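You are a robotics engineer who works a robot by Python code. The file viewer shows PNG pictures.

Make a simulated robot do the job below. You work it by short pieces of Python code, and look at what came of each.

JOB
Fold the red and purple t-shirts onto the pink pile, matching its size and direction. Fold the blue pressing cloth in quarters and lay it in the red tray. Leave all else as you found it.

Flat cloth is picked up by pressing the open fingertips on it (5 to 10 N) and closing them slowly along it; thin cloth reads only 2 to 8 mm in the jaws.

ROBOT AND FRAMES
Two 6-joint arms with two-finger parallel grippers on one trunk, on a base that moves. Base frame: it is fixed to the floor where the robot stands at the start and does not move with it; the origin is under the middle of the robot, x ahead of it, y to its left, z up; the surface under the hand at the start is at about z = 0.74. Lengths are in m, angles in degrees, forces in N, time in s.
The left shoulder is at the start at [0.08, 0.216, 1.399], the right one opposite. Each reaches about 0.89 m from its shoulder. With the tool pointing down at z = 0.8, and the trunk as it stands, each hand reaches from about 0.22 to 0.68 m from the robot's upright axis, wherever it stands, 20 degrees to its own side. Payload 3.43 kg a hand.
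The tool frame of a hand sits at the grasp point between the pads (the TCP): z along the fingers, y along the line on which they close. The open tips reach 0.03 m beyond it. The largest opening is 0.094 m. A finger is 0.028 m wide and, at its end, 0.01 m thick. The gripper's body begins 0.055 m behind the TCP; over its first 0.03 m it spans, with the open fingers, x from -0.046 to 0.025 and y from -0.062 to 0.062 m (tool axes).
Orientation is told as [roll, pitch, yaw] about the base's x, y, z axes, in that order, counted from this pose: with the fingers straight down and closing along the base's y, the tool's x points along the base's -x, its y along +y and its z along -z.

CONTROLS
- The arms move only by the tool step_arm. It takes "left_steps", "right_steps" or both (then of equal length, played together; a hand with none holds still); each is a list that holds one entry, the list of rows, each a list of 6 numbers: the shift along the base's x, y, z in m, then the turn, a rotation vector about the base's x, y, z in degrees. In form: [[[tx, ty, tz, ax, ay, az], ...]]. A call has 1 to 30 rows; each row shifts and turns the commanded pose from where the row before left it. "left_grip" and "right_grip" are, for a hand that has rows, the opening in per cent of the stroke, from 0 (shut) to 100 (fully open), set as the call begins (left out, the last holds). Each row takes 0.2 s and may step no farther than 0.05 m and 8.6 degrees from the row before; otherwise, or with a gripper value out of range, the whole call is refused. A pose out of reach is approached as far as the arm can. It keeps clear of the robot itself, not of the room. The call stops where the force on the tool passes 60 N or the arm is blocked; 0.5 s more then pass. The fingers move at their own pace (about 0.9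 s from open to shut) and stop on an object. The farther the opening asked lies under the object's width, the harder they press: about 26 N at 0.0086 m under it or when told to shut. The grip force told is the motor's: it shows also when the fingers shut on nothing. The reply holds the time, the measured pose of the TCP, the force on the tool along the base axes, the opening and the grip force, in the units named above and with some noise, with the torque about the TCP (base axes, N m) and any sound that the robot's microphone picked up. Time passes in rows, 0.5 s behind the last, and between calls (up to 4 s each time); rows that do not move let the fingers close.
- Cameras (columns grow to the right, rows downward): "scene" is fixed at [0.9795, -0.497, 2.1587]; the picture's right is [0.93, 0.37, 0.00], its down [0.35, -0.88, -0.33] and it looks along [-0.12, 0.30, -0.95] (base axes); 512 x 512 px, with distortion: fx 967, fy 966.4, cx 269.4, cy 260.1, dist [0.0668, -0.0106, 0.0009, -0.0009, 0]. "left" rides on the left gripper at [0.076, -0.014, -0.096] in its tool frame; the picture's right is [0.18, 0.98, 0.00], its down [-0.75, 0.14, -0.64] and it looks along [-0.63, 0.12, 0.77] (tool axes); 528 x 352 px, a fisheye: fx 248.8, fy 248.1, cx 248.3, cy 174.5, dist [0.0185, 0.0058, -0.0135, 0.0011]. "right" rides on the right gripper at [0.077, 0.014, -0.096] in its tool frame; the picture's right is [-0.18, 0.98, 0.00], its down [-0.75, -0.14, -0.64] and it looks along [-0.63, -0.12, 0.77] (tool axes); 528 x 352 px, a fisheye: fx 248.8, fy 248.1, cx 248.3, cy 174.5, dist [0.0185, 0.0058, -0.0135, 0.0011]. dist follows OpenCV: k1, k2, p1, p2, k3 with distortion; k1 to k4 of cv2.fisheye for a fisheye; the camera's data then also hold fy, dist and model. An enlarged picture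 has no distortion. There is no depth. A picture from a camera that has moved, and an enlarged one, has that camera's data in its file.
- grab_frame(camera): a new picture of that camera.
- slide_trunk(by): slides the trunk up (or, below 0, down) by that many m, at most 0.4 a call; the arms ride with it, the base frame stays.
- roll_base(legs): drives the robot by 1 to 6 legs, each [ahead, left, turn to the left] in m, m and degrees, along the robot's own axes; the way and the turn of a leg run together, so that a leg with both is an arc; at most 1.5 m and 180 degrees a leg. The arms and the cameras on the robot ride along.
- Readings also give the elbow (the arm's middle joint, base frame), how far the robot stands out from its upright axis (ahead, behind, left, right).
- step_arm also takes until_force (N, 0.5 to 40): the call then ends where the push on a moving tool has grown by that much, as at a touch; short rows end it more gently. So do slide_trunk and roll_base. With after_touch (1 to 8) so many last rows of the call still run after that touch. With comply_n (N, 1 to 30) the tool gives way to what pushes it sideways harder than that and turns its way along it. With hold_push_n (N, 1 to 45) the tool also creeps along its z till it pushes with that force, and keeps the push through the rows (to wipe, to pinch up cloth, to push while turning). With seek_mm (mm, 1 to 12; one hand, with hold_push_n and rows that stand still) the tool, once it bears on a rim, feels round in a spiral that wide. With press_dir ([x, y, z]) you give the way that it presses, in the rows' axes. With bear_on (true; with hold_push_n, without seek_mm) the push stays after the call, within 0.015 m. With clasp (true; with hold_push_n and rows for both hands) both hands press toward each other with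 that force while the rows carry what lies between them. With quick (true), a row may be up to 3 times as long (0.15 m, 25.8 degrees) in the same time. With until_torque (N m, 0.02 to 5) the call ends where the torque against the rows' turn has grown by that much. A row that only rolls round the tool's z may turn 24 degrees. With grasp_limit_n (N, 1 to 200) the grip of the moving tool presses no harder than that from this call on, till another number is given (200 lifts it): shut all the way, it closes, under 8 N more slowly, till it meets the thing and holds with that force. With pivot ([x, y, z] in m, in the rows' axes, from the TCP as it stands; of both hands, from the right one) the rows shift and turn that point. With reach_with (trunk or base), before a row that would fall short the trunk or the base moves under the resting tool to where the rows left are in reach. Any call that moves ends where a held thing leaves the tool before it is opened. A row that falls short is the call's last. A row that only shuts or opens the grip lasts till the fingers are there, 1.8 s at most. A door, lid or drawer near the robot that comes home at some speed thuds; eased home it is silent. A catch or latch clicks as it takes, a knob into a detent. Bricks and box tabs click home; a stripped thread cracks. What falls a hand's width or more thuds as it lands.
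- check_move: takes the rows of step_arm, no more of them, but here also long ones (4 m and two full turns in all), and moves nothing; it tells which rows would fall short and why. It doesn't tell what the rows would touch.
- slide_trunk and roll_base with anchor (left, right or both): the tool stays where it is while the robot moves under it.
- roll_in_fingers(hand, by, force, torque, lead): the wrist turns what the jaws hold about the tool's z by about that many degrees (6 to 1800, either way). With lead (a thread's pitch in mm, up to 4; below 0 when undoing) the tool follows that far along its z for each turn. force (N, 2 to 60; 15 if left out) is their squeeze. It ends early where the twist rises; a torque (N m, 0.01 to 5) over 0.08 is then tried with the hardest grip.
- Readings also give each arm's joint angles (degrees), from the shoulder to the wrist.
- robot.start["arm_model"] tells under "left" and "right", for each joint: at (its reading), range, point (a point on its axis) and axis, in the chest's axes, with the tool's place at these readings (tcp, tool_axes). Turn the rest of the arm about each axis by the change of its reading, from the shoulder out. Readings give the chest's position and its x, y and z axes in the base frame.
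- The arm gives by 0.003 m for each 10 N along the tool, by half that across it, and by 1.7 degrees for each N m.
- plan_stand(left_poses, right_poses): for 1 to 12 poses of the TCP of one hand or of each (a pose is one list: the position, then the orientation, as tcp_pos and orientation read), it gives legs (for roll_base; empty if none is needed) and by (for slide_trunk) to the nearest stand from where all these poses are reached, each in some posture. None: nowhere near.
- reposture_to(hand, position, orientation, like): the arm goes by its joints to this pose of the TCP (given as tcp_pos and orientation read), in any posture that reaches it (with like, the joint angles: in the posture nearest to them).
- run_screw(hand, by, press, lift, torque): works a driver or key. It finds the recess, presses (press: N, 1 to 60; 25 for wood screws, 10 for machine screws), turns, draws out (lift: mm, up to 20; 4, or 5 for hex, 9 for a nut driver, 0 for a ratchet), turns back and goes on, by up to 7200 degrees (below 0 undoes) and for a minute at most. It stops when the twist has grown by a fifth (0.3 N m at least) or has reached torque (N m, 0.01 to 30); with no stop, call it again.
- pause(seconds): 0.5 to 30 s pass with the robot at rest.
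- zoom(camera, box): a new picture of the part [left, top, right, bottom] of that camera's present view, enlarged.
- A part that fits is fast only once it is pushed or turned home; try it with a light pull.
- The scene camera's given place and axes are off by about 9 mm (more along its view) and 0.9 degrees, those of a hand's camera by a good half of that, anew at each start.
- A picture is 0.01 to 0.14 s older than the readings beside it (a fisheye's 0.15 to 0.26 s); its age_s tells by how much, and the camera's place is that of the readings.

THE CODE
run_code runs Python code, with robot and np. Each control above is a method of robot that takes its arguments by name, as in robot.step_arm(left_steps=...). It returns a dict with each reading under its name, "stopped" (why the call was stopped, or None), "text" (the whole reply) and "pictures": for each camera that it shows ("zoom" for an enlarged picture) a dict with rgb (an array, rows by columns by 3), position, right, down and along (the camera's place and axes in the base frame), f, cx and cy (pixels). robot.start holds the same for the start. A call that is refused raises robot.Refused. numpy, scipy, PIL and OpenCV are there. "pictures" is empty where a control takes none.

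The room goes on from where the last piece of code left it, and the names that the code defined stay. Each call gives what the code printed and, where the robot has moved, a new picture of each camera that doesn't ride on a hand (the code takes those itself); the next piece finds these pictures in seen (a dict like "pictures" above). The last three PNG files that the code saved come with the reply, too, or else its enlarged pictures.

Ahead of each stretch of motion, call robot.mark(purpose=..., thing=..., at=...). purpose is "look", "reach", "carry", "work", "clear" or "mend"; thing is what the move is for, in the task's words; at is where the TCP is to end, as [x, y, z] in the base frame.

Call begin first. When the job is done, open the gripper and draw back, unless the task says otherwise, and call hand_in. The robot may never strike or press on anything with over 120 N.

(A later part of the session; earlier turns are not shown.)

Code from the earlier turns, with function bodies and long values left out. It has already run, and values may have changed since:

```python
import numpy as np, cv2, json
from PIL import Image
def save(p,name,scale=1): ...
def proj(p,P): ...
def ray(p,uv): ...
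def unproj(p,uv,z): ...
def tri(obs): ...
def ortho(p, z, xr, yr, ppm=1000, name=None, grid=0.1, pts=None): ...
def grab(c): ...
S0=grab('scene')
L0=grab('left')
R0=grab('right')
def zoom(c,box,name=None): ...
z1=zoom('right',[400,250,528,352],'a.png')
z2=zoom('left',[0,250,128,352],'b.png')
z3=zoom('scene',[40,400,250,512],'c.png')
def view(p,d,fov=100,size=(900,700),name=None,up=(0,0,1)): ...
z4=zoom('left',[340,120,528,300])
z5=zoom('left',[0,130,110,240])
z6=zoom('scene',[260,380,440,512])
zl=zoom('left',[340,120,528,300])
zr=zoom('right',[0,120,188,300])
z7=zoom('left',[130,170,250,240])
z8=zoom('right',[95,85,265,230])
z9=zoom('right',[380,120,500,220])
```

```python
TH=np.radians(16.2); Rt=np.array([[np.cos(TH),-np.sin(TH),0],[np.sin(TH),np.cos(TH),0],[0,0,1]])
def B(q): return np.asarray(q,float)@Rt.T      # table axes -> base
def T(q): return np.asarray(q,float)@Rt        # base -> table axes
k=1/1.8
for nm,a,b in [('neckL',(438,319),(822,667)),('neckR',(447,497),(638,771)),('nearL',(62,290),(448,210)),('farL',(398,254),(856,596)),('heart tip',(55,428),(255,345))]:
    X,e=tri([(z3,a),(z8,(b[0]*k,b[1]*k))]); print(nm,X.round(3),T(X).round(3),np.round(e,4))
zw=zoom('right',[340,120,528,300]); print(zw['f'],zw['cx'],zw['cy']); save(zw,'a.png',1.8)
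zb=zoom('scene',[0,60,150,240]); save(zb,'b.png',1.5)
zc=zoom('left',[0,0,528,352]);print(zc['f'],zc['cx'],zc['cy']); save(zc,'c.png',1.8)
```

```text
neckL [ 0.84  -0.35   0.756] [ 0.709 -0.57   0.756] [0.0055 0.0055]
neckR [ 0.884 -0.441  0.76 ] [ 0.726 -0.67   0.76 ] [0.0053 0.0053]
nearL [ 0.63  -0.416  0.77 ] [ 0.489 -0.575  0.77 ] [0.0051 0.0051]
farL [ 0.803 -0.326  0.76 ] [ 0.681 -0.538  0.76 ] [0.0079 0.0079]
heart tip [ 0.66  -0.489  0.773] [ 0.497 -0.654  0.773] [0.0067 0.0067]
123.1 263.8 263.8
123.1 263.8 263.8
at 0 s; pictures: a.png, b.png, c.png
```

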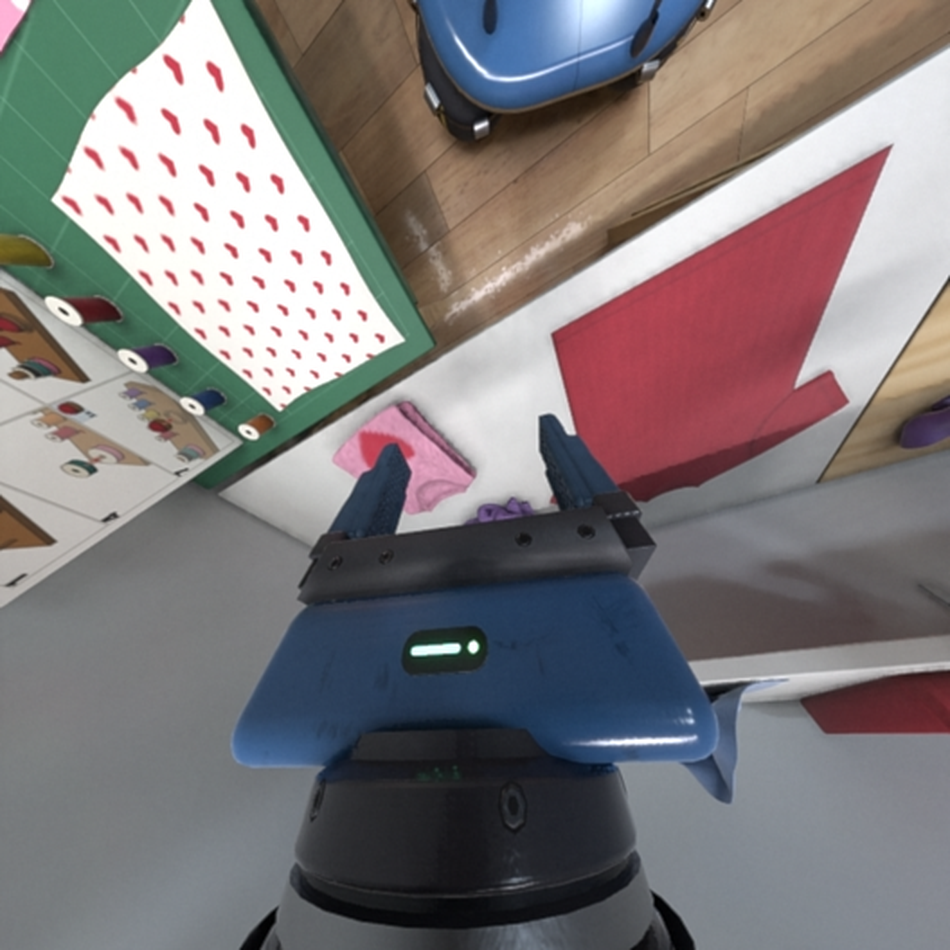

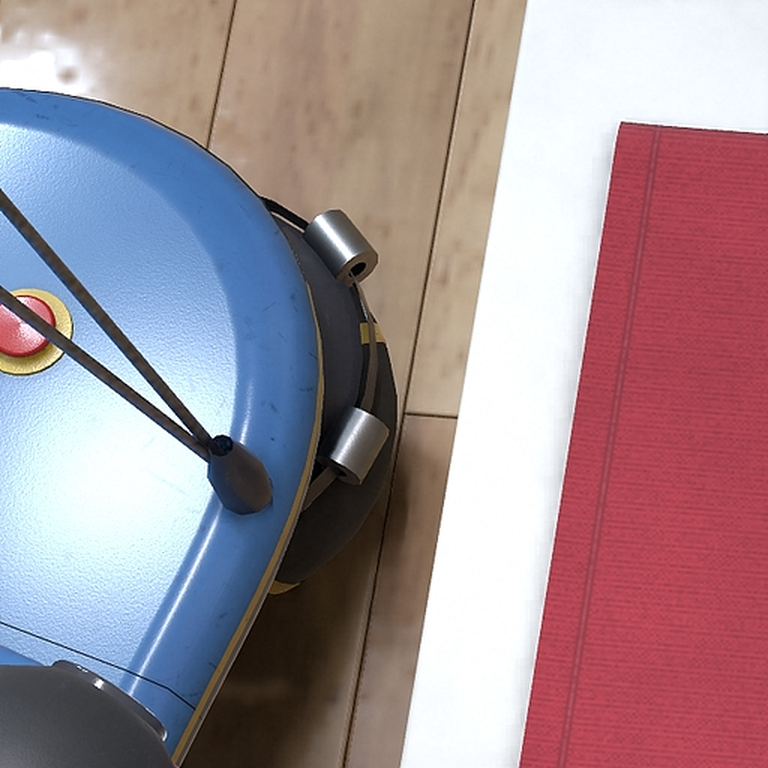

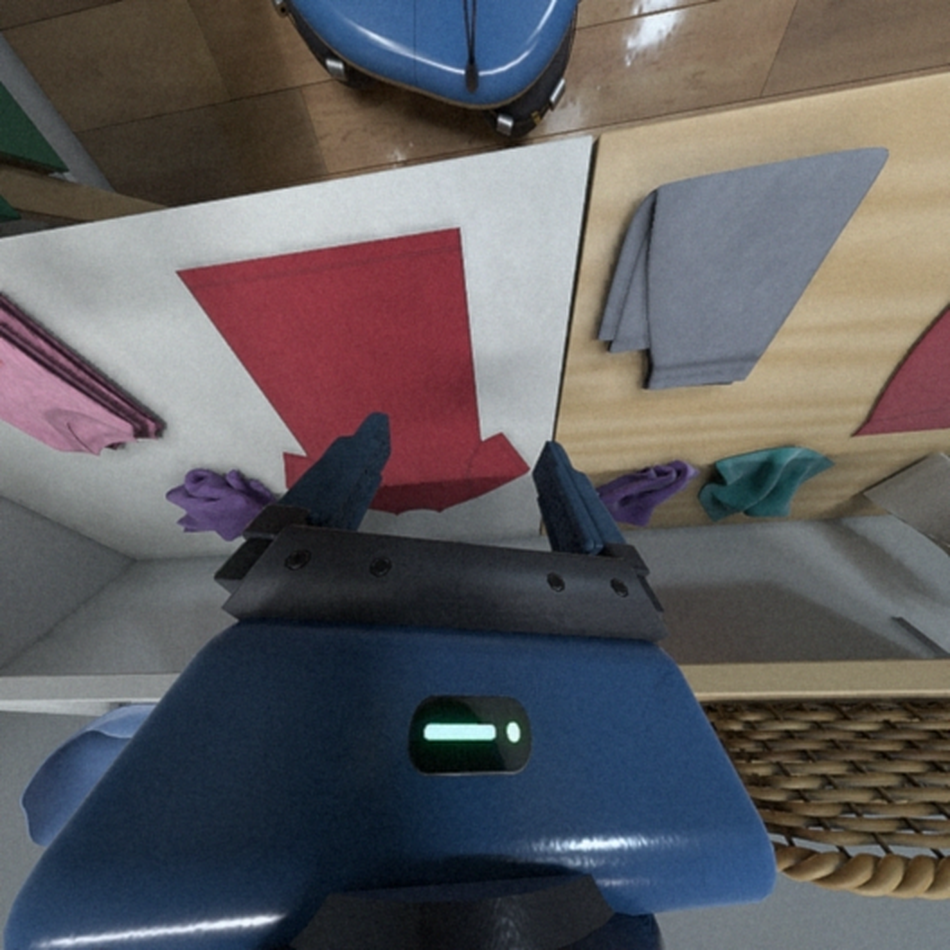

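```python
k=1/1.8
def K(a): return (a[0]*k,a[1]*k)
for nm,a,b in [('rollFL',(505,123),(648,70)),('rollFR',(337,70),(481,128)),('rollR',(281,3),(432,95)),('rollL',(557,90),(706,5))]:
    X,e=tri([(zc,K(a)),(zw,K(b))]); print(nm,X.round(3),np.round(e,4))
print('scene rollers',tri([(zb,(357/1.5,446/1.5)),(zc,K((505,123)))]),tri([(zb,(340/1.5,245/1.5)),(zc,K((557,90)))]))
print('leg foot',T(unproj(zw,K((610,235)),0)).round(3),'dir pts',[T(unproj(zw,K((780,150)),z)).round(3) for z in (0.3,0.5,0.65,0.7)])
for uv in [(435,345),(270,0),(205,487)]: print('green',T(unproj(zw,K(uv),0.74)).round(3))
for uv in [(160,205),(0,175),(0,195),(70,170)]: print('leg',[T(unproj(zc,K(uv),z)).round(3) for z in (0,0.2,0.4,0.6)])
za=zoom('right',[200,0,420,40]); save(za,'a.png',1.8); print(za['f'],za['cx'],za['cy'])
ortho(zw,0.0,(-0.4,1.0),(-0.9,0.7),600,'b.png')
ortho(zc,0.0,(-0.4,1.0),(-1.3,0.7),550,'c.png')
```

```text
rollFL [0.206 0.181 0.115] [0.0031 0.0031]
rollFR [ 0.216 -0.207  0.131] [0.0025 0.0025]
rollR [ 0.152 -0.313  0.115] [0.0023 0.0023]
rollL [0.14  0.292 0.095] [0.0088 0.0088]
scene rollers (array([0.24845116, 0.18139907, 0.20386967]), [0.015250226663712037, 0.01525162505363772]) (array([0.2006724 , 0.27446175, 0.23050152]), [0.015248973561522858, 0.015250301178063098])
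leg foot [0.496 0.062 0.   ] dir pts [array([0.504, 0.264, 0.3  ]), array([0.482, 0.095, 0.5  ]), array([ 0.466, -0.032,  0.65 ]), array([ 0.461, -0.074,  0.7  ])]
green [ 0.446 -0.486  0.74 ]
green [ 0.2   -0.472  0.74 ]
green [ 0.449 -1.089  0.74 ]
leg [array([ 0.25 , -0.968,  0.   ]), array([ 0.305, -0.789,  0.2  ]), array([ 0.361, -0.61 ,  0.4  ]), array([ 0.416, -0.431,  0.6  ])]
leg [array([ 0.15, -1.39,  0.  ]), array([ 0.224, -1.134,  0.2  ]), array([ 0.297, -0.878,  0.4  ]), array([ 0.371, -0.622,  0.6  ])]
leg [array([ 0.183, -1.446,  0.   ]), array([ 0.251, -1.18 ,  0.2  ]), array([ 0.318, -0.914,  0.4  ]), array([ 0.386, -0.647,  0.6  ])]
leg [array([ 0.162, -1.168,  0.   ]), array([ 0.234, -0.953,  0.2  ]), array([ 0.305, -0.737,  0.4  ]), array([ 0.376, -0.522,  0.6  ])]
417.5 97.7 609.6
at 0 s; pictures: a.png, b.png, c.png
```

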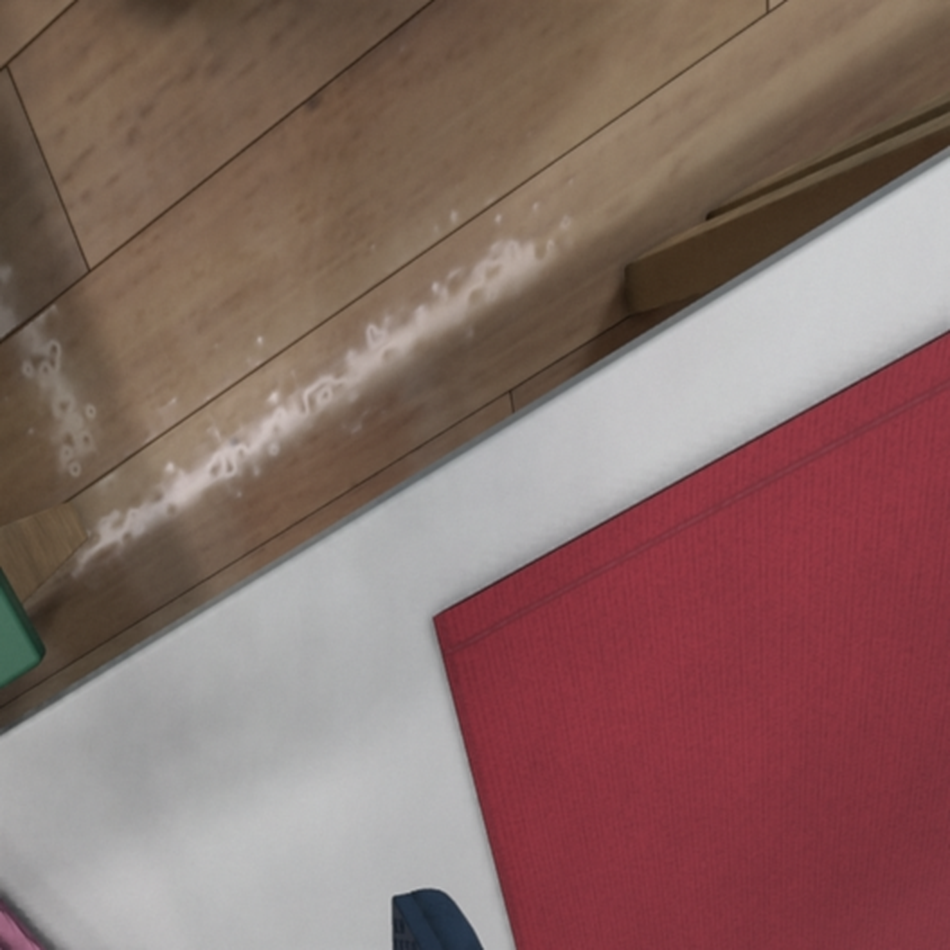

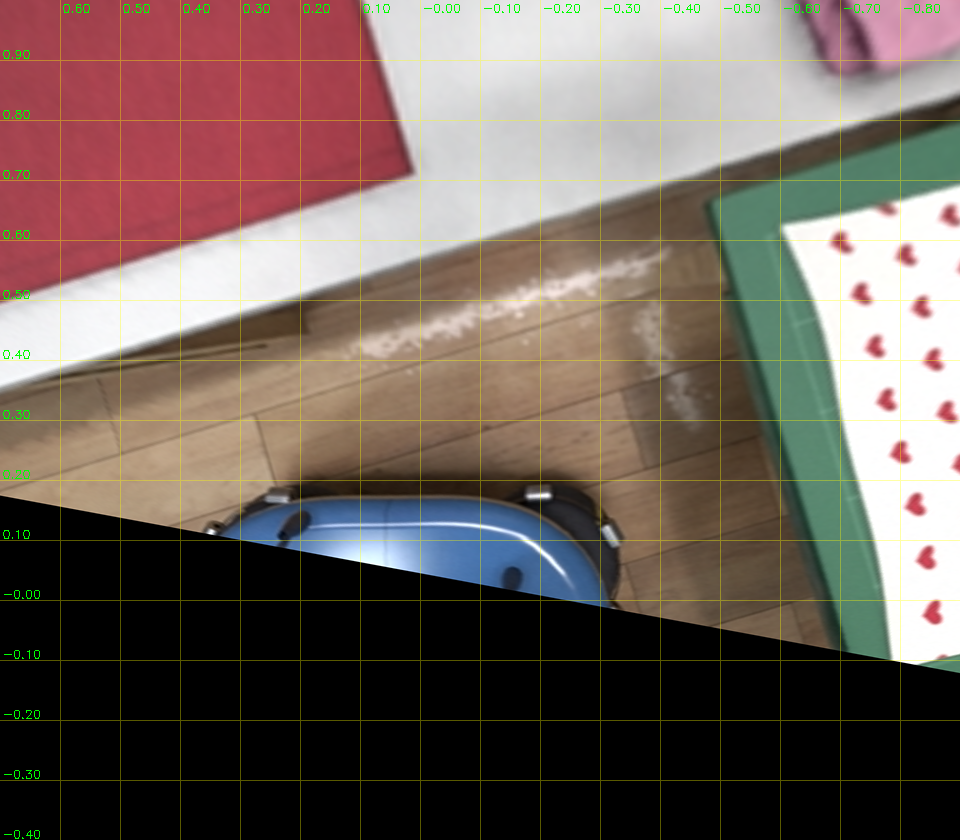

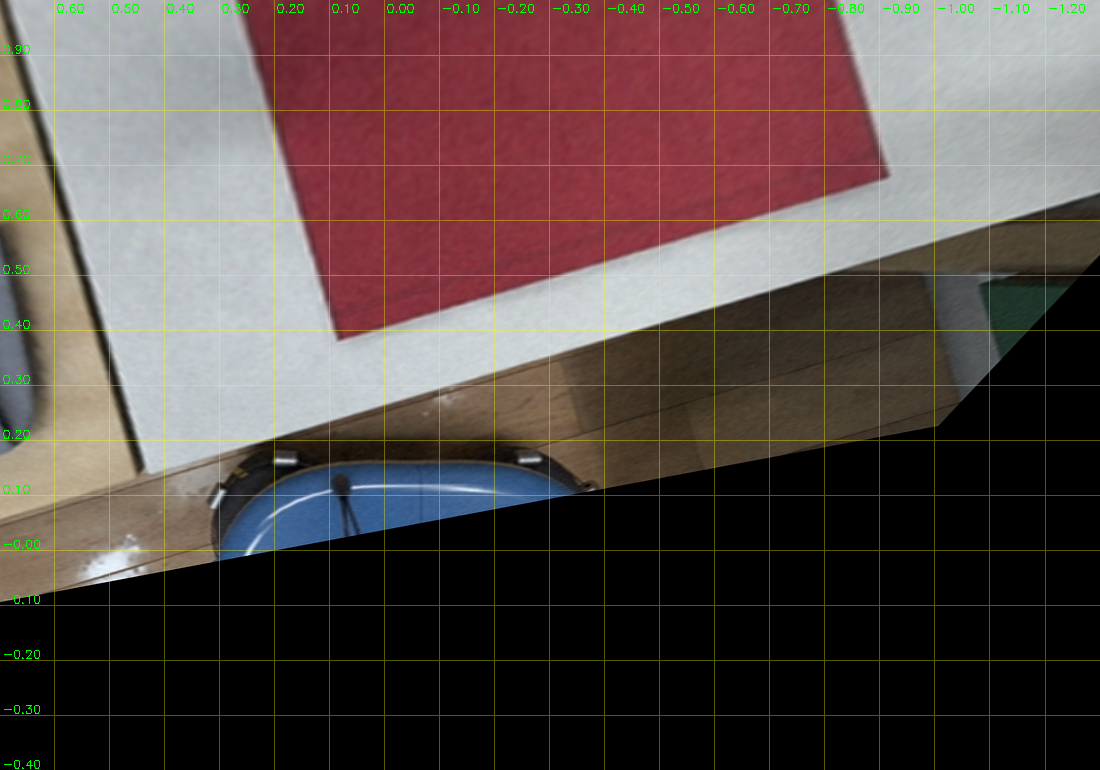

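```python
from scipy.spatial.transform import Rotation as Rot
R0m=np.diag([-1.,1,-1])
def ori2R(o): return Rot.from_euler('xyz',o,degrees=True).as_matrix()@R0m
def R2ori(R): return Rot.from_matrix(R@R0m).as_euler('xyz',degrees=True)
ST=dict(robot.start)
def pose(h,st=None):
    st=st or ST
    return np.array(st[h+'_tcp_pos']),ori2R(st[h+'_orientation'])
def overlay(p,P,name,scale=1.6,col=(0,255,255)):
    im=cv2.resize(p['rgb'],None,fx=scale,fy=scale,interpolation=cv2.INTER_CUBIC)
    for q in proj(p,np.array(P)):
        cv2.circle(im,(int(round((q[0]+.5)*scale-.5)),int(round((q[1]+.5)*scale-.5))),3,col,1)
    Image.fromarray(im).save(name)
def tips(h,st=None):
    st=st or ST
    t,R=pose(h,st); w=st[h+'_width']/2
    return [t+R@np.array([x,s*(w+d),0.03]) for s in(-1,1) for x in(-.014,0,.014) for d in(0,.01)]
zfl=zoom('left',[110,90,380,230]); overlay(zfl,tips('left'),'a.png',2)
zfr=zoom('right',[120,90,390,230]); overlay(zfr,tips('right'),'b.png',2)
zs=zoom('scene',[0,240,120,365]); overlay(zs,tips('right'),'c.png',1.6)
```

```text
at 0 s; pictures: a.png, b.png, c.png
```

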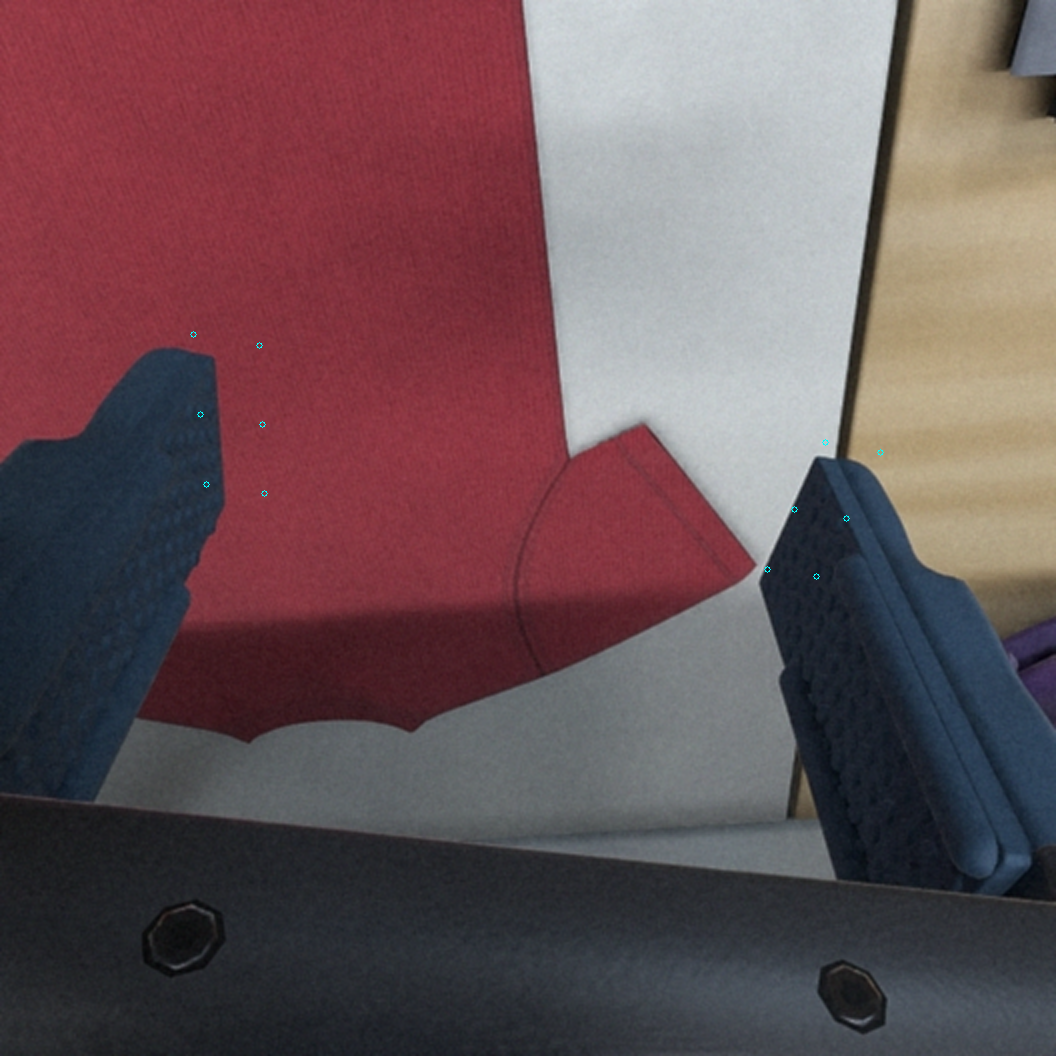

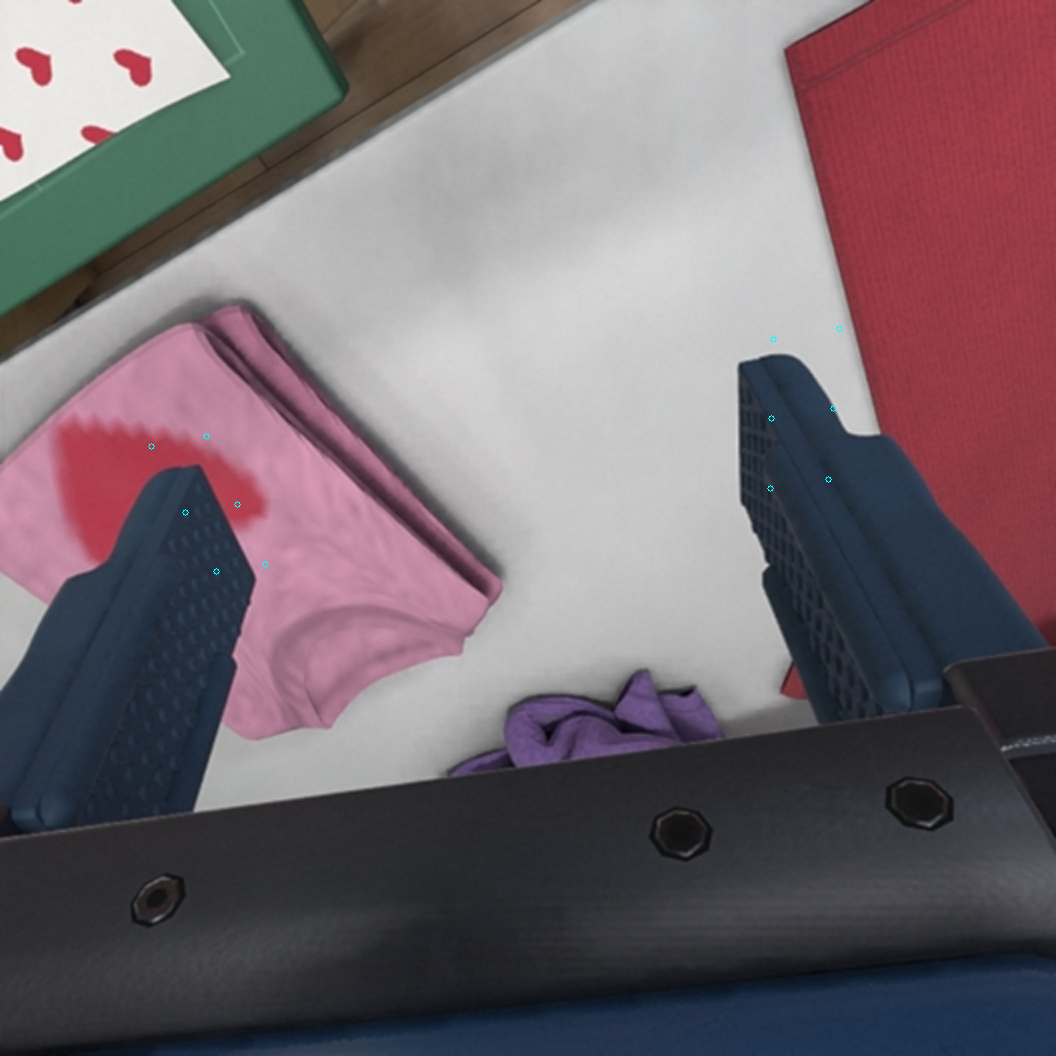

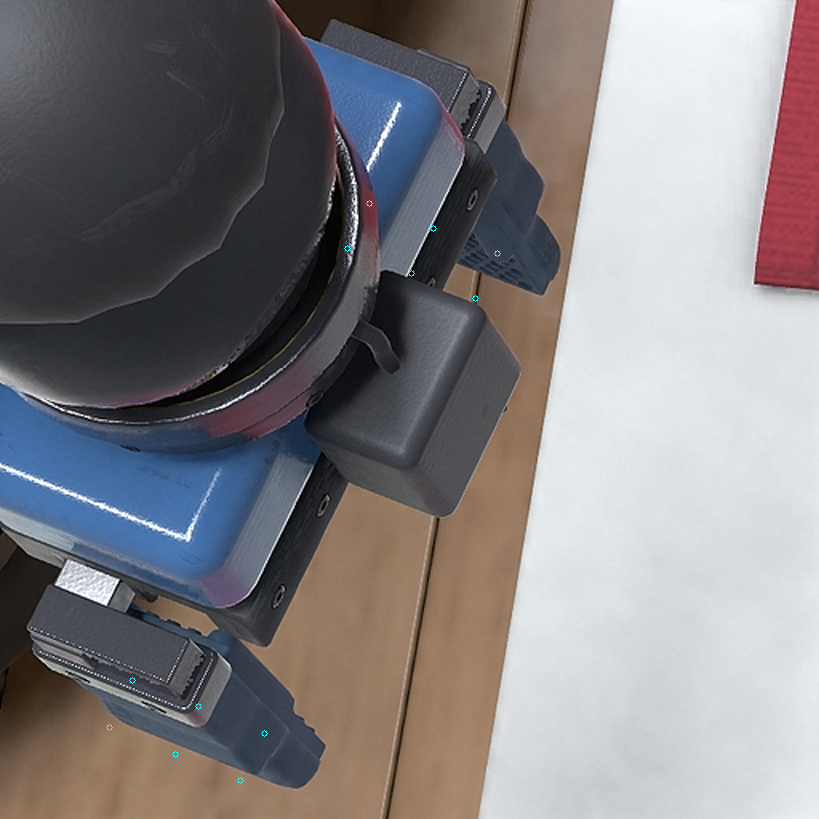

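```python
CAM={'scene':S0,'left':L0,'right':R0}
def zoom_at(c,P,half=20,base=None):
    p=base or CAM[c]; uv=proj(p,np.array(P)); H,W=p['rgb'].shape[:2]
    u=np.clip(uv[0],half,W-half); v=np.clip(uv[1],half,H-half)
    return zoom(c,[int(u-half),int(v-half),int(u+half),int(v+half)])
approx={'hemL':(0.49,0.148,.742),'hemR':(0.584,-0.176,.742),'slvL':(0.72,0.26,.742),'pitL':(0.74,0.22,.742),'pitR':(0.835,-0.10,.742),'slvR':(0.836,-0.14,.742),'tabc':(0.41,0.265,.74),'green':(0.57,-0.34,.74)}
ZS={}
tiles=[]
for n,P in approx.items():
    row=[]
    for c in CAM:
        uv=proj(CAM[c],np.array(P))
        if -20<uv[0]<548 and -20<uv[1]<(532 if c=='scene' else 372):
            z=zoom_at(c,P,24); ZS[n,c]=z
            im=cv2.resize(z['rgb'],(240,240),interpolation=cv2.INTER_AREA)
        else: im=np.zeros((240,240,3),np.uint8)
        cv2.putText(im,n+c[0],(2,12),0,.45,(0,255,0),1); row.append(im)
    tiles.append(np.vstack(row))
Image.fromarray(np.hstack(tiles[:4])).save('a.png');Image.fromarray(np.hstack(tiles[4:])).save('b.png')
zs2=zoom('scene',[160,0,240,70]); overlay(zs2,tips('left'),'c.png',1.6)
```

```text
at 0 s; pictures: a.png, b.png, c.png
```

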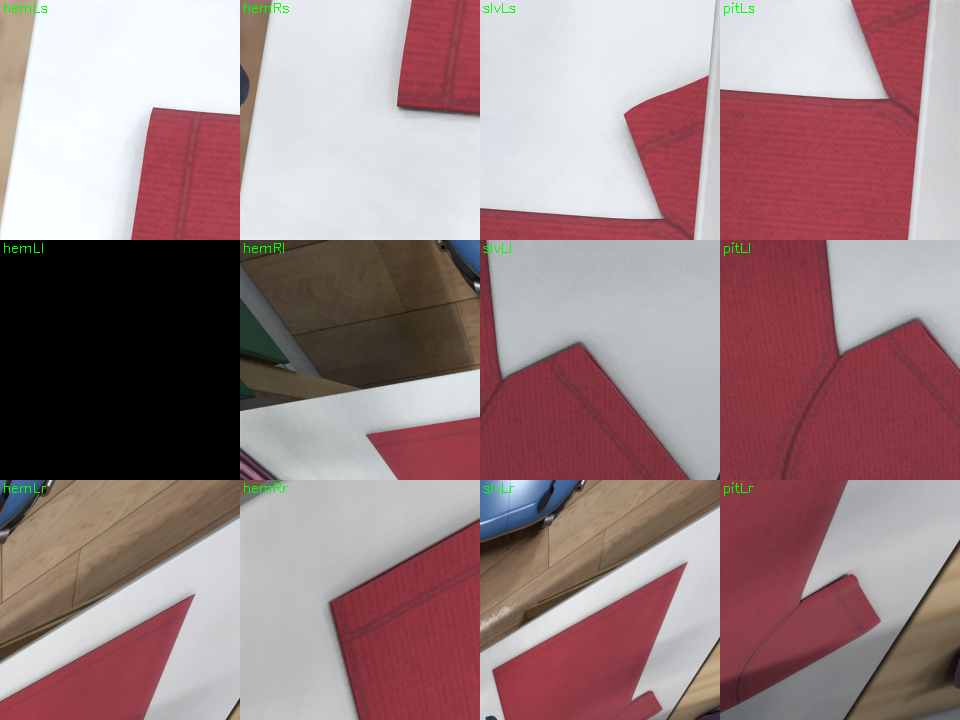

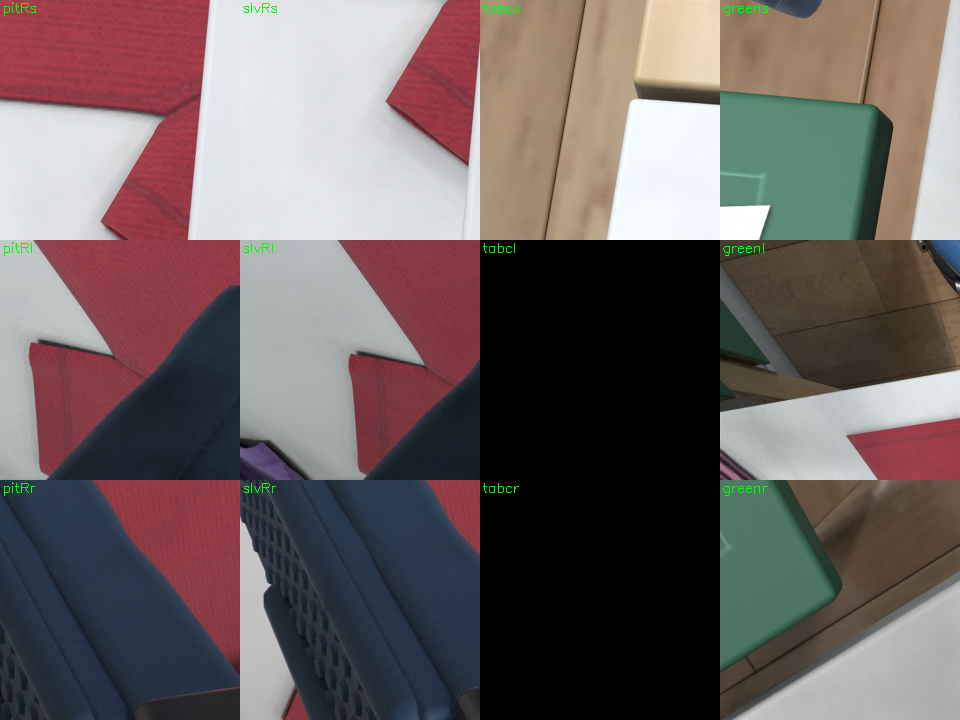

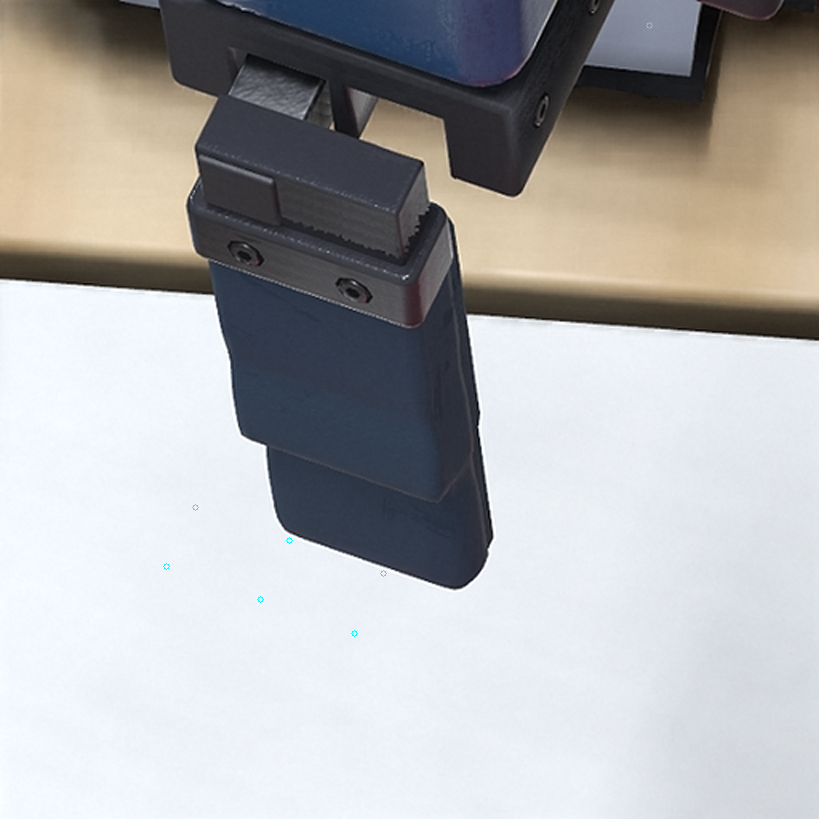

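```python
from scipy.optimize import least_squares
CORR={c:np.zeros(6) for c in CAM}
def fix(p,c,x=None):
    x=CORR[c] if x is None else x
    A=np.stack([p['right'],p['down'],p['along']],1); U,_,V=np.linalg.svd(A); A=U@V
    A2=A@Rot.from_rotvec(x[3:]).as_matrix()
    q=dict(p); q['position']=p['position']+A@x[:3]; q['right'],q['down'],q['along']=A2.T
    return q
OBS=[]  # (cam,pic,uv,name)
def tile(n,c,x,y):
    z=ZS[n,c]; s=z['rgb'].shape[0]/240; return (c,z,((x%240+.5)*s-.5,(y%240+.5)*s-.5))
def add(n,o): OBS.append(o+(n,))
add('hemL',tile('hemL','scene',153,108));add('hemL',tile('hemL','right',195,594));add('hemL',('left',zc,K((460,228))))
add('hemR',tile('hemR','scene',397,106));add('hemR',tile('hemR','left',366,435));add('hemR',tile('hemR','right',330,602))
add('slvL',tile('slvL','scene',624,115));add('slvL',tile('slvL','left',581,344));add('slvL',tile('pitL','right',854,575))
add('pitL',tile('pitL','scene',888,98));add('pitL',tile('pitL','left',840,357));add('pitL',tile('pitL','right',800,602))
add('pitR',tile('pitR','scene',165,116));add('pitR',tile('pitR','left',115,359))
add('slvR',tile('slvR','scene',386,102));add('slvR',tile('slvR','left',350,353));add('slvR',('right',zfr,(781/2,692/2)))
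add('tabc',tile('tabc','scene',631,100));add('tabc',('left',zc,K((593,135))))
add('neckL',('left',z7,(585/1.6,477/1.6)));add('neckL',('right',z9,(354/1.6,493/1.6)))
add('neckR',('left',z7,(280/1.6,498/1.6)));add('neckR',('right',z9,(162/1.6,549/1.6)))
add('pnL',('scene',z3,(438,319)));add('pnL',('right',z8,K((836,641))));add('pnL',('left',z5,(51/1.6,232/1.6)))
add('pnL2',('scene',z3,(455,321)));add('pnL2',('right',z8,K((822,667))));add('pnL2',('left',z5,(129/1.6,221/1.6)))
add('pheart',('scene',z3,(55,428)));add('pheart',('right',z8,K((255,345))))
add('blue',('right',z1,(312,167)));add('blue',('scene',S0,(316.5,177)))
add('rollFL',('left',zc,K((505,123))));add('rollFL',('right',zw,K((648,70))));add('rollFL',('scene',zb,(357/1.5,446/1.5)))
add('rollFR',('left',zc,K((337,70))));add('rollFR',('right',zw,K((481,128))))
KN=[]
def known(c,p,uv,h,x,y,z=0.03):
    t,R=pose(h); KN.append((c,p,uv,t+R@np.array([x,y,z])))
a=.0135;w=.047
known('left',zfl,(107,179),'left',a,-w);known('left',zfl,(112,250),'left',-a,-w);known('left',zfl,(409,229),'left',a,w);known('left',zfl,(380,291),'left',-a,w)
known('right',zfr,(99,233),'right',a,-w);known('right',zfr,(127.5,290),'right',-a,-w);known('right',zfr,(369.5,182),'right',a,w);known('right',zfr,(371,251.5),'right',-a,w)
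known('scene',zs,(541/1.6,294/1.6),'right',-a,w);known('scene',zs,(325/1.6,748/1.6),'right',-a,-w);known('scene',zs2,(492/1.6,542/1.6),'left',-a,-w)
PLANE={n:0.0 for n in['hemL','hemR','slvL','pitL','pitR','slvR','neckL','neckR']}; PLANE['tabc']=-0.004
ZT=[0.744,0.01]
def solve():
    names=sorted({o[3] for o in OBS}); X0=[tri([(fix(o[1],o[0]),o[2]) for o in OBS if o[3]==n])[0] for n in names]
    cs=list(CAM)
    def res(x):
        C={c:x[6*i:6*i+6] for i,c in enumerate(cs)}; zt=x[18]; P=dict(zip(names,x[19:].reshape(-1,3))); r=[]
        for c in cs:
            s=(.009,.9) if c=='scene' else (.005,.5)
            r+=list(C[c][:3]/s[0])+list(C[c][3:]/np.radians(s[1]))
        for c,p,uv,n in OBS:
            q=fix(p,c,C[c]); d=P[n]-q['position']; r+=list(np.cross(d,ray(q,uv))/(0.001+0.002*np.linalg.norm(d)*(0.3 if c=='scene' else 1)))
        for c,p,uv,X in KN:
            q=fix(p,c,C[c]); r+=list(np.cross(X-q['position'],ray(q,uv))/0.001)
        for n,dz in PLANE.items(): r.append((P[n][2]-zt-dz)/0.002)
        r.append((zt-ZT[0])/ZT[1])
        return np.array(r)
    s=least_squares(res,np.r_[np.concatenate([CORR[c] for c in cs]),0.744,np.ravel(X0)],loss='soft_l1')
    for i,c in enumerate(cs): CORR[c]=s.x[6*i:6*i+6]; print(c,(CORR[c][:3]*1000).round(1),np.degrees(CORR[c][3:]).round(2))
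    print('zt',s.x[18],'cost',s.cost,'max',np.abs(s.fun).max())
    P=dict(zip(names,s.x[19:].reshape(-1,3)))
    for n in names: print(n,T(P[n]).round(4),np.round([np.linalg.norm(np.cross(P[n]-fix(o[1],o[0])['position'],ray(fix(o[1],o[0]),o[2])))*1000 for o in OBS if o[3]==n],1))
    return P
PT=solve()
def tview(p,c,z,ur,vr,ppm=1200,name=None,grid=0.05,pts=None):
    q=fix(p,c)
    for k_ in('position','right','down','along'): q[k_]=T(q[k_])
    return ortho(q,z,ur,vr,ppm,name,grid,pts)
tview(S0,'scene',0.744,(0.4,1.15),(-0.8,0.2),1100,'a.png')
tview(zc,'left',0.744,(0.4,1.15),(-0.8,0.2),1100,'b.png')
tview(z8,'right',0.77,(0.42,0.8),(-0.85,-0.45),2200,'c.png')
```

```text
scene [ 3.6 -1.2 17.8] [-0.11 -0.9   0.22]
left [ 4.4 -3.1  7.2] [ 0.04 -0.25 -0.02]
right [ 1.8 -3.1 -5.8] [-0.07  0.49  0.98]
zt 0.7421080449286742 cost 78.70921533699601 max 31.160824538537625
blue [ 0.7975 -0.2693  1.0678] [0.9 0.7]
hemL [0.5038 0.0048 0.7416] [0.8 1.3 0.6]
hemR [ 0.5047 -0.3281  0.7418] [0.4 1.  0.4]
neckL [ 0.951  -0.1064  0.7423] [0.5 0.5]
neckR [ 0.9517 -0.2107  0.7422] [0.7 0.7]
pheart [ 0.4873 -0.649   0.7725] [0.6 0.6]
pitL [0.7655 0.0077 0.7415] [0.8 0.3 1.6]
pitR [ 0.7674 -0.3287  0.7419] [0.2 0.3]
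pnL [ 0.695  -0.5633  0.7625] [3.1 8.6 7.7]
pnL2 [ 0.704  -0.5664  0.7525] [1.1 4.5 4.7]
rollFL [0.2666 0.113  0.1639] [1.3 0.7 1.2]
rollFR [ 0.1666 -0.2447  0.168 ] [0.2 0.2]
slvL [0.7501 0.0433 0.7428] [0.4 0.8 1.6]
slvR [ 0.7525 -0.3681  0.7427] [ 4.3  1.8 73.1]
tabc [0.4597 0.1322 0.7382] [0.4 0.3]
at 0 s; pictures: a.png, b.png, c.png
```

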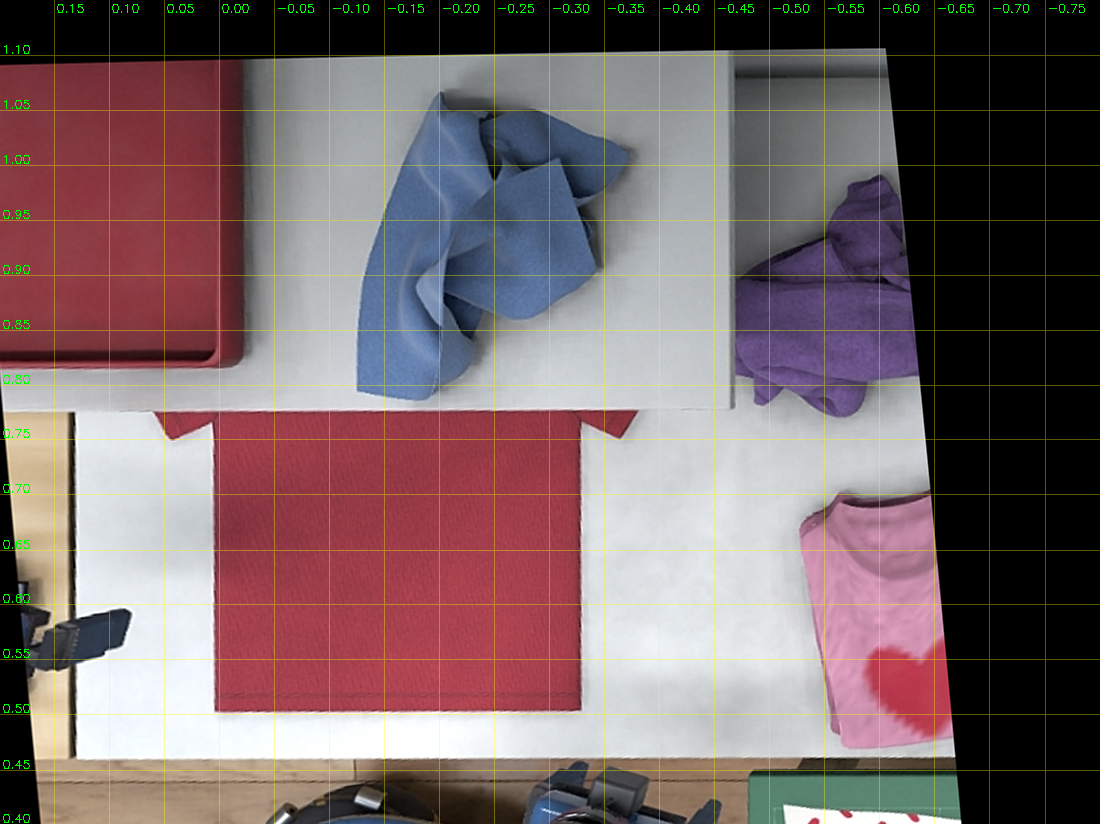

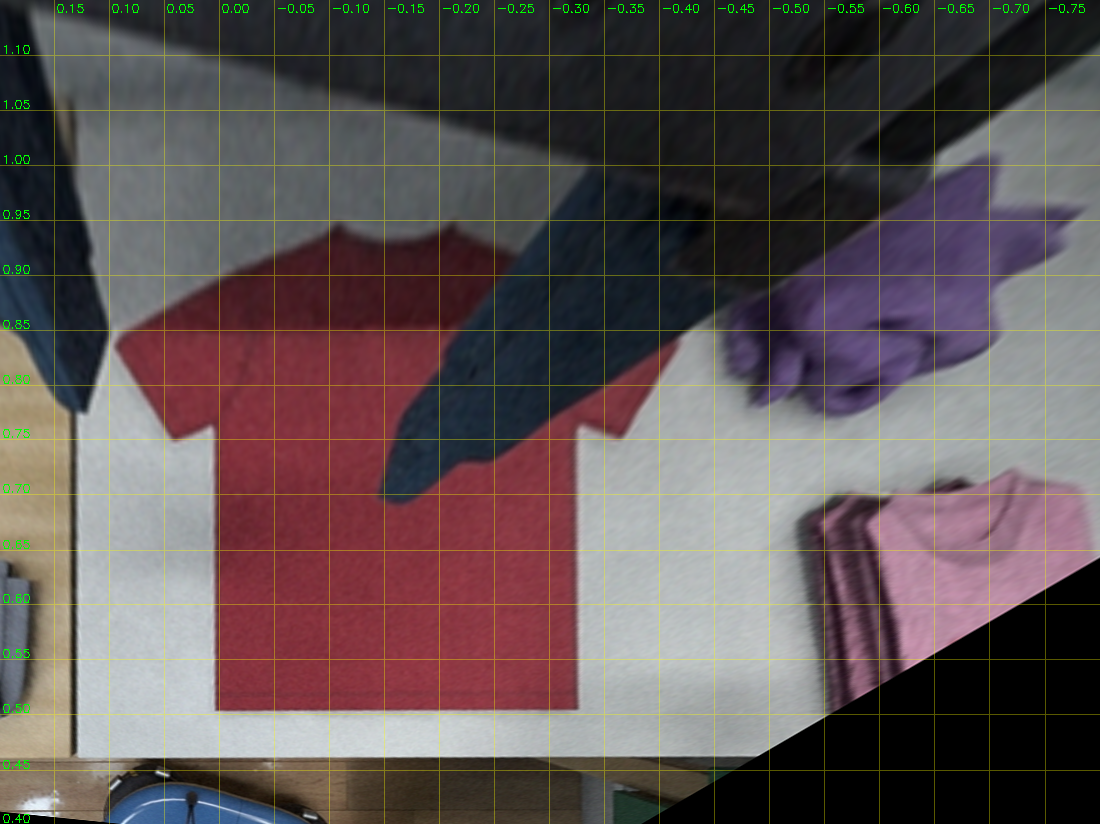

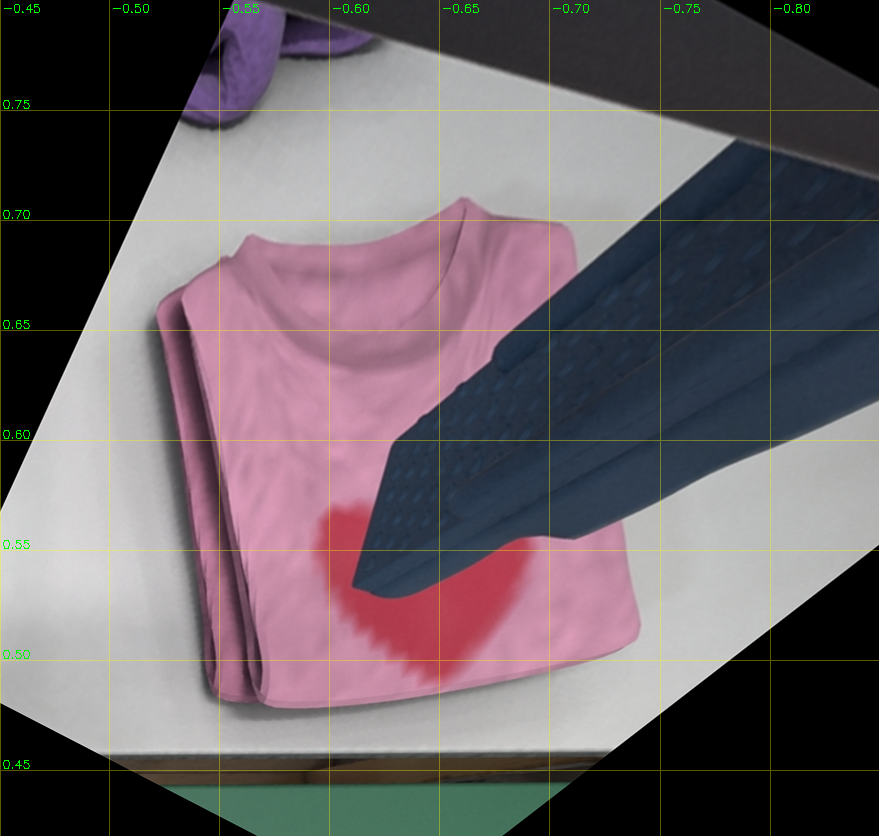

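```python
OBS=[o for o in OBS if not((o[3]=='slvR' and o[0]=='right') or o[3] in('pnL','pnL2'))]
PT=solve()
def U(p,c,uv,z): return T(unproj(fix(p,c),uv,z))
for nm,uv in [('shelf corner',(286,388)),('shelf front',(322,0))]: print(nm,U(S0,'scene',uv,1.065).round(3))
print('underside front', [T(fix(z1,'right')['position']+ray(fix(z1,'right'),uv)*(0.785-T(fix(z1,'right')['position'])[0])/T(ray(fix(z1,'right'),uv))[0]).round(3) for uv in [(200,142),(520,108),(350,163),(520,153),(365,238)]])
print('cuff top L',U(zfl,'left',(378,283),.743).round(3),'shoulder L',U(zfl,'left',(272,337),.743).round(3))
AM=robot.start['arm_model']
def fk(h,q):
    m=AM[h]; R=np.eye(3); t=np.zeros(3); pts=[]
    for i in range(7):
        p=np.array(m['point'][i]); a=np.array(m['axis'][i]); pts.append(R@p+t)
        if i==2: continue
        Ri=Rot.from_rotvec(a/np.linalg.norm(a)*np.radians(q[i]-m['at'][i])).as_matrix()
        t=t+R@(p-Ri@p); R=R@Ri
    return R@np.array(m['tcp'])+t,R@np.array(m['tool_axes']).T,np.array(pts)
IDX=[0,1,3,4,5,6]
def ik(h,P,Rm,q0=None):
    m=AM[h]; q0=np.array(m['at'] if q0 is None else q0,float); rg=np.array(m['range'])[IDX]
    def f(x):
        q=np.zeros(7);q[IDX]=x; t,R,_=fk(h,q)
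        return np.r_[(t-P),0.2*Rot.from_matrix(R@Rm.T).as_rotvec()]
    s=least_squares(f,np.clip(q0[IDX],rg[:,0]+.01,rg[:,1]-.01),bounds=(rg[:,0],rg[:,1]),xtol=1e-6,ftol=1e-9,x_scale=50)
    q=np.zeros(7);q[IDX]=s.x
    return q,np.linalg.norm(s.fun)
def Rz(a): return Rot.from_euler('z',a,degrees=True).as_matrix()
def TR(yaw=0,tilt=0,tdir=0):
    # tool rotation in table axes: yaw about vertical, then fingers leaned by tilt toward azimuth tdir
    ax=Rz(tdir)@np.array([0,-1.,0])
    return Rot.from_rotvec(ax*np.radians(tilt)).as_matrix()@Rz(yaw)@R0m
def arm(h,P,Rm,stand,zc_,q0=None):
    c=np.array([stand[0],stand[1],zc_]); Rb=Rz(stand[2])
    q,e=ik(h,Rb.T@(np.array(P)-c),Rb.T@Rm,q0)
    pts=fk(h,q)[2]@Rb.T+c
    return q,e,pts
for zc_ in(1.399,1.3,1.2):
  print(zc_)
  for h,P,Rm in [('right',(0.81,0.07,.77),TR(0,25)),('left',(0.525,0.0,.77),TR()),('right',(0.81,-0.08,.87),TR(0,25)),('right',(0.81,-0.21,.78),TR(0,25)),('left',(0.525,-0.15,.78),TR()),('left',(0.92,-0.09,.775),TR(0,30)),('left',(0.49,-0.09,1.05),TR(0,40))]:
    q,e,pts=arm(h,P,Rm,(0.17,-0.16,0),zc_); print(h,P,q.round(0),round(e,4),'elbow',pts[3].round(2),'wrist',pts[5].round(2))
```

```text
scene [ 2.2 -0.7 18.1] [-0.08 -0.84  0.23]
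left [ 3.8 -3.2  7.6] [ 0.04 -0.05  0.12]
right [ 1.9 -3.1 -5.9] [-0.1   0.43  0.97]
zt 0.7406130529392458 cost 10.003600388719704 max 2.0064033936459733
blue [ 0.7974 -0.2693  1.0678] [1.  0.8]
hemL [0.504  0.0057 0.7402] [0.9 1.2 0.6]
hemR [ 0.505  -0.3276  0.7401] [0.8 1.3 0.4]
neckL [ 0.9527 -0.1058  0.7407] [0.3 0.3]
neckR [ 0.9533 -0.2104  0.7406] [0.2 0.3]
pheart [ 0.4873 -0.6489  0.7732] [0.3 0.3]
pitL [0.7662 0.0085 0.7402] [0.5 0.4 1.4]
pitR [ 0.7677 -0.3279  0.7403] [0.2 0.4]
rollFL [0.2653 0.117  0.1557] [1.9 0.2 1.2]
rollFR [ 0.164  -0.2438  0.1585] [0.3 0.2]
slvL [0.7508 0.0442 0.7416] [0.3 0.6 1.6]
slvR [ 0.7517 -0.3635  0.7411] [0.3 0.5]
tabc [0.4596 0.1335 0.7367] [0.3 0.2]
shelf corner [ 0.784 -0.528  1.065]
shelf front [ 0.783 -0.019  1.065]
underside front [array([ 0.785, -0.327,  1.05 ]), array([ 0.785, -0.159,  1.05 ]), array([ 0.785, -0.255,  1.068]), array([ 0.785, -0.18 ,  1.069]), array([ 0.785, -0.277,  1.1  ])]
cuff top L [0.839 0.1   0.743] shoulder L [ 0.908 -0.018  0.743]
1.399
right (0.81, 0.07, 0.77) [-42.  48.   0.  12. -23. -33.  56.] 0.0901 elbow [ 0.47 -0.18  1.18] wrist [ 0.66 -0.01  0.99]
left (0.525, 0.0, 0.77) [-11. -11.   0.  97.  -0. -86.  11.] 0.0 elbow [0.22 0.06 1.04] wrist [ 0.52 -0.    0.98]
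right (0.81, -0.08, 0.87) [-32.  37.   0.  46. -15. -62.  37.] 0.0 elbow [ 0.46 -0.24  1.13] wrist [ 0.72 -0.08  1.06]
right (0.81, -0.21, 0.78) [-19.  30.   0.  41. -11. -48.  25.] 0.0 elbow [ 0.45 -0.31  1.1 ] wrist [ 0.72 -0.21  0.97]
left (0.525, -0.15, 0.78) [-37.  -1.   0.  89.   0. -87.  37.] 0.0 elbow [0.27 0.04 1.04] wrist [ 0.52 -0.15  0.99]
left (0.92, -0.09, 0.775) [-14.  46.   0.  12. -13. -25.  24.] 0.0497 elbow [ 0.53 -0.01  1.17] wrist [ 0.77 -0.07  0.97]
left (0.49, -0.09, 1.05) [-54. -21.   0. 147. -32. -99.  41.] 0.0027 elbow [0.19 0.13 1.05] wrist [ 0.36 -0.09  1.21]
1.3
right (0.81, 0.07, 0.77) [-43.  55.   0.  12. -21. -44.  54.] 0.0429 elbow [ 0.48 -0.16  1.12] wrist [0.69 0.03 0.97]
left (0.525, 0.0, 0.77) [ -11.  -12.    0.  115.   -0. -103.   11.] 0.0 elbow [0.21 0.06 0.94] wrist [ 0.52 -0.    0.98]
right (0.81, -0.08, 0.87) [-32.  35.   0.  67. -13. -81.  32.] 0.0 elbow [ 0.45 -0.25  1.03] wrist [ 0.72 -0.08  1.06]
right (0.81, -0.21, 0.78) [-19.  24.   0.  69.  -9. -70.  21.] 0.0 elbow [ 0.42 -0.32  0.99] wrist [ 0.72 -0.21  0.97]
left (0.525, -0.15, 0.78) [ -37.   -1.    0.  107.    0. -105.   37.] 0.0 elbow [0.27 0.04 0.94] wrist [ 0.52 -0.15  0.99]
left (0.92, -0.09, 0.775) [-14.  49.   0.  22. -11. -42.  20.] 0.0 elbow [ 0.54 -0.02  1.09] wrist [ 0.82 -0.09  0.95]
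left (0.49, -0.09, 1.05) [ -59.   -4.    0.  147.  -46. -115.   30.] 0.0533 elbow [0.26 0.04 0.94] wrist [ 0.37 -0.14  1.17]
1.2
right (0.81, 0.07, 0.77) [-43.  63.   0.  12. -20. -57.  51.] 0.0084 elbow [ 0.5  -0.14  1.07] wrist [0.72 0.06 0.96]
left (0.525, 0.0, 0.77) [ -11.  -11.    0.  131.   -0. -115.   11.] 0.0202 elbow [0.22 0.06 0.84] wrist [0.51 0.   0.96]
right (0.81, -0.08, 0.87) [-32.  39.   0.  78. -13. -95.  28.] 0.0 elbow [ 0.47 -0.24  0.94] wrist [ 0.72 -0.08  1.06]
right (0.81, -0.21, 0.78) [-19.  26.   0.  85.  -8. -87.  18.] 0.0 elbow [ 0.43 -0.31  0.89] wrist [ 0.72 -0.21  0.97]
left (0.525, -0.15, 0.78) [ -37.   -1.    0.  122.    0. -115.   37.] 0.0256 elbow [0.28 0.04 0.84] wrist [ 0.51 -0.14  0.97]
left (0.92, -0.09, 0.775) [-14.  41.   0.  56.  -8. -68.  15.] 0.0 elbow [ 0.51 -0.01  0.95] wrist [ 0.82 -0.09  0.95]
left (0.49, -0.09, 1.05) [ -64.   10.    0.  147.  -66. -115.   16.] 0.0987 elbow [ 0.29 -0.03  0.85] wrist [ 0.36 -0.18  1.13]
at 0 s; pictures: none, as the robot has not moved
```

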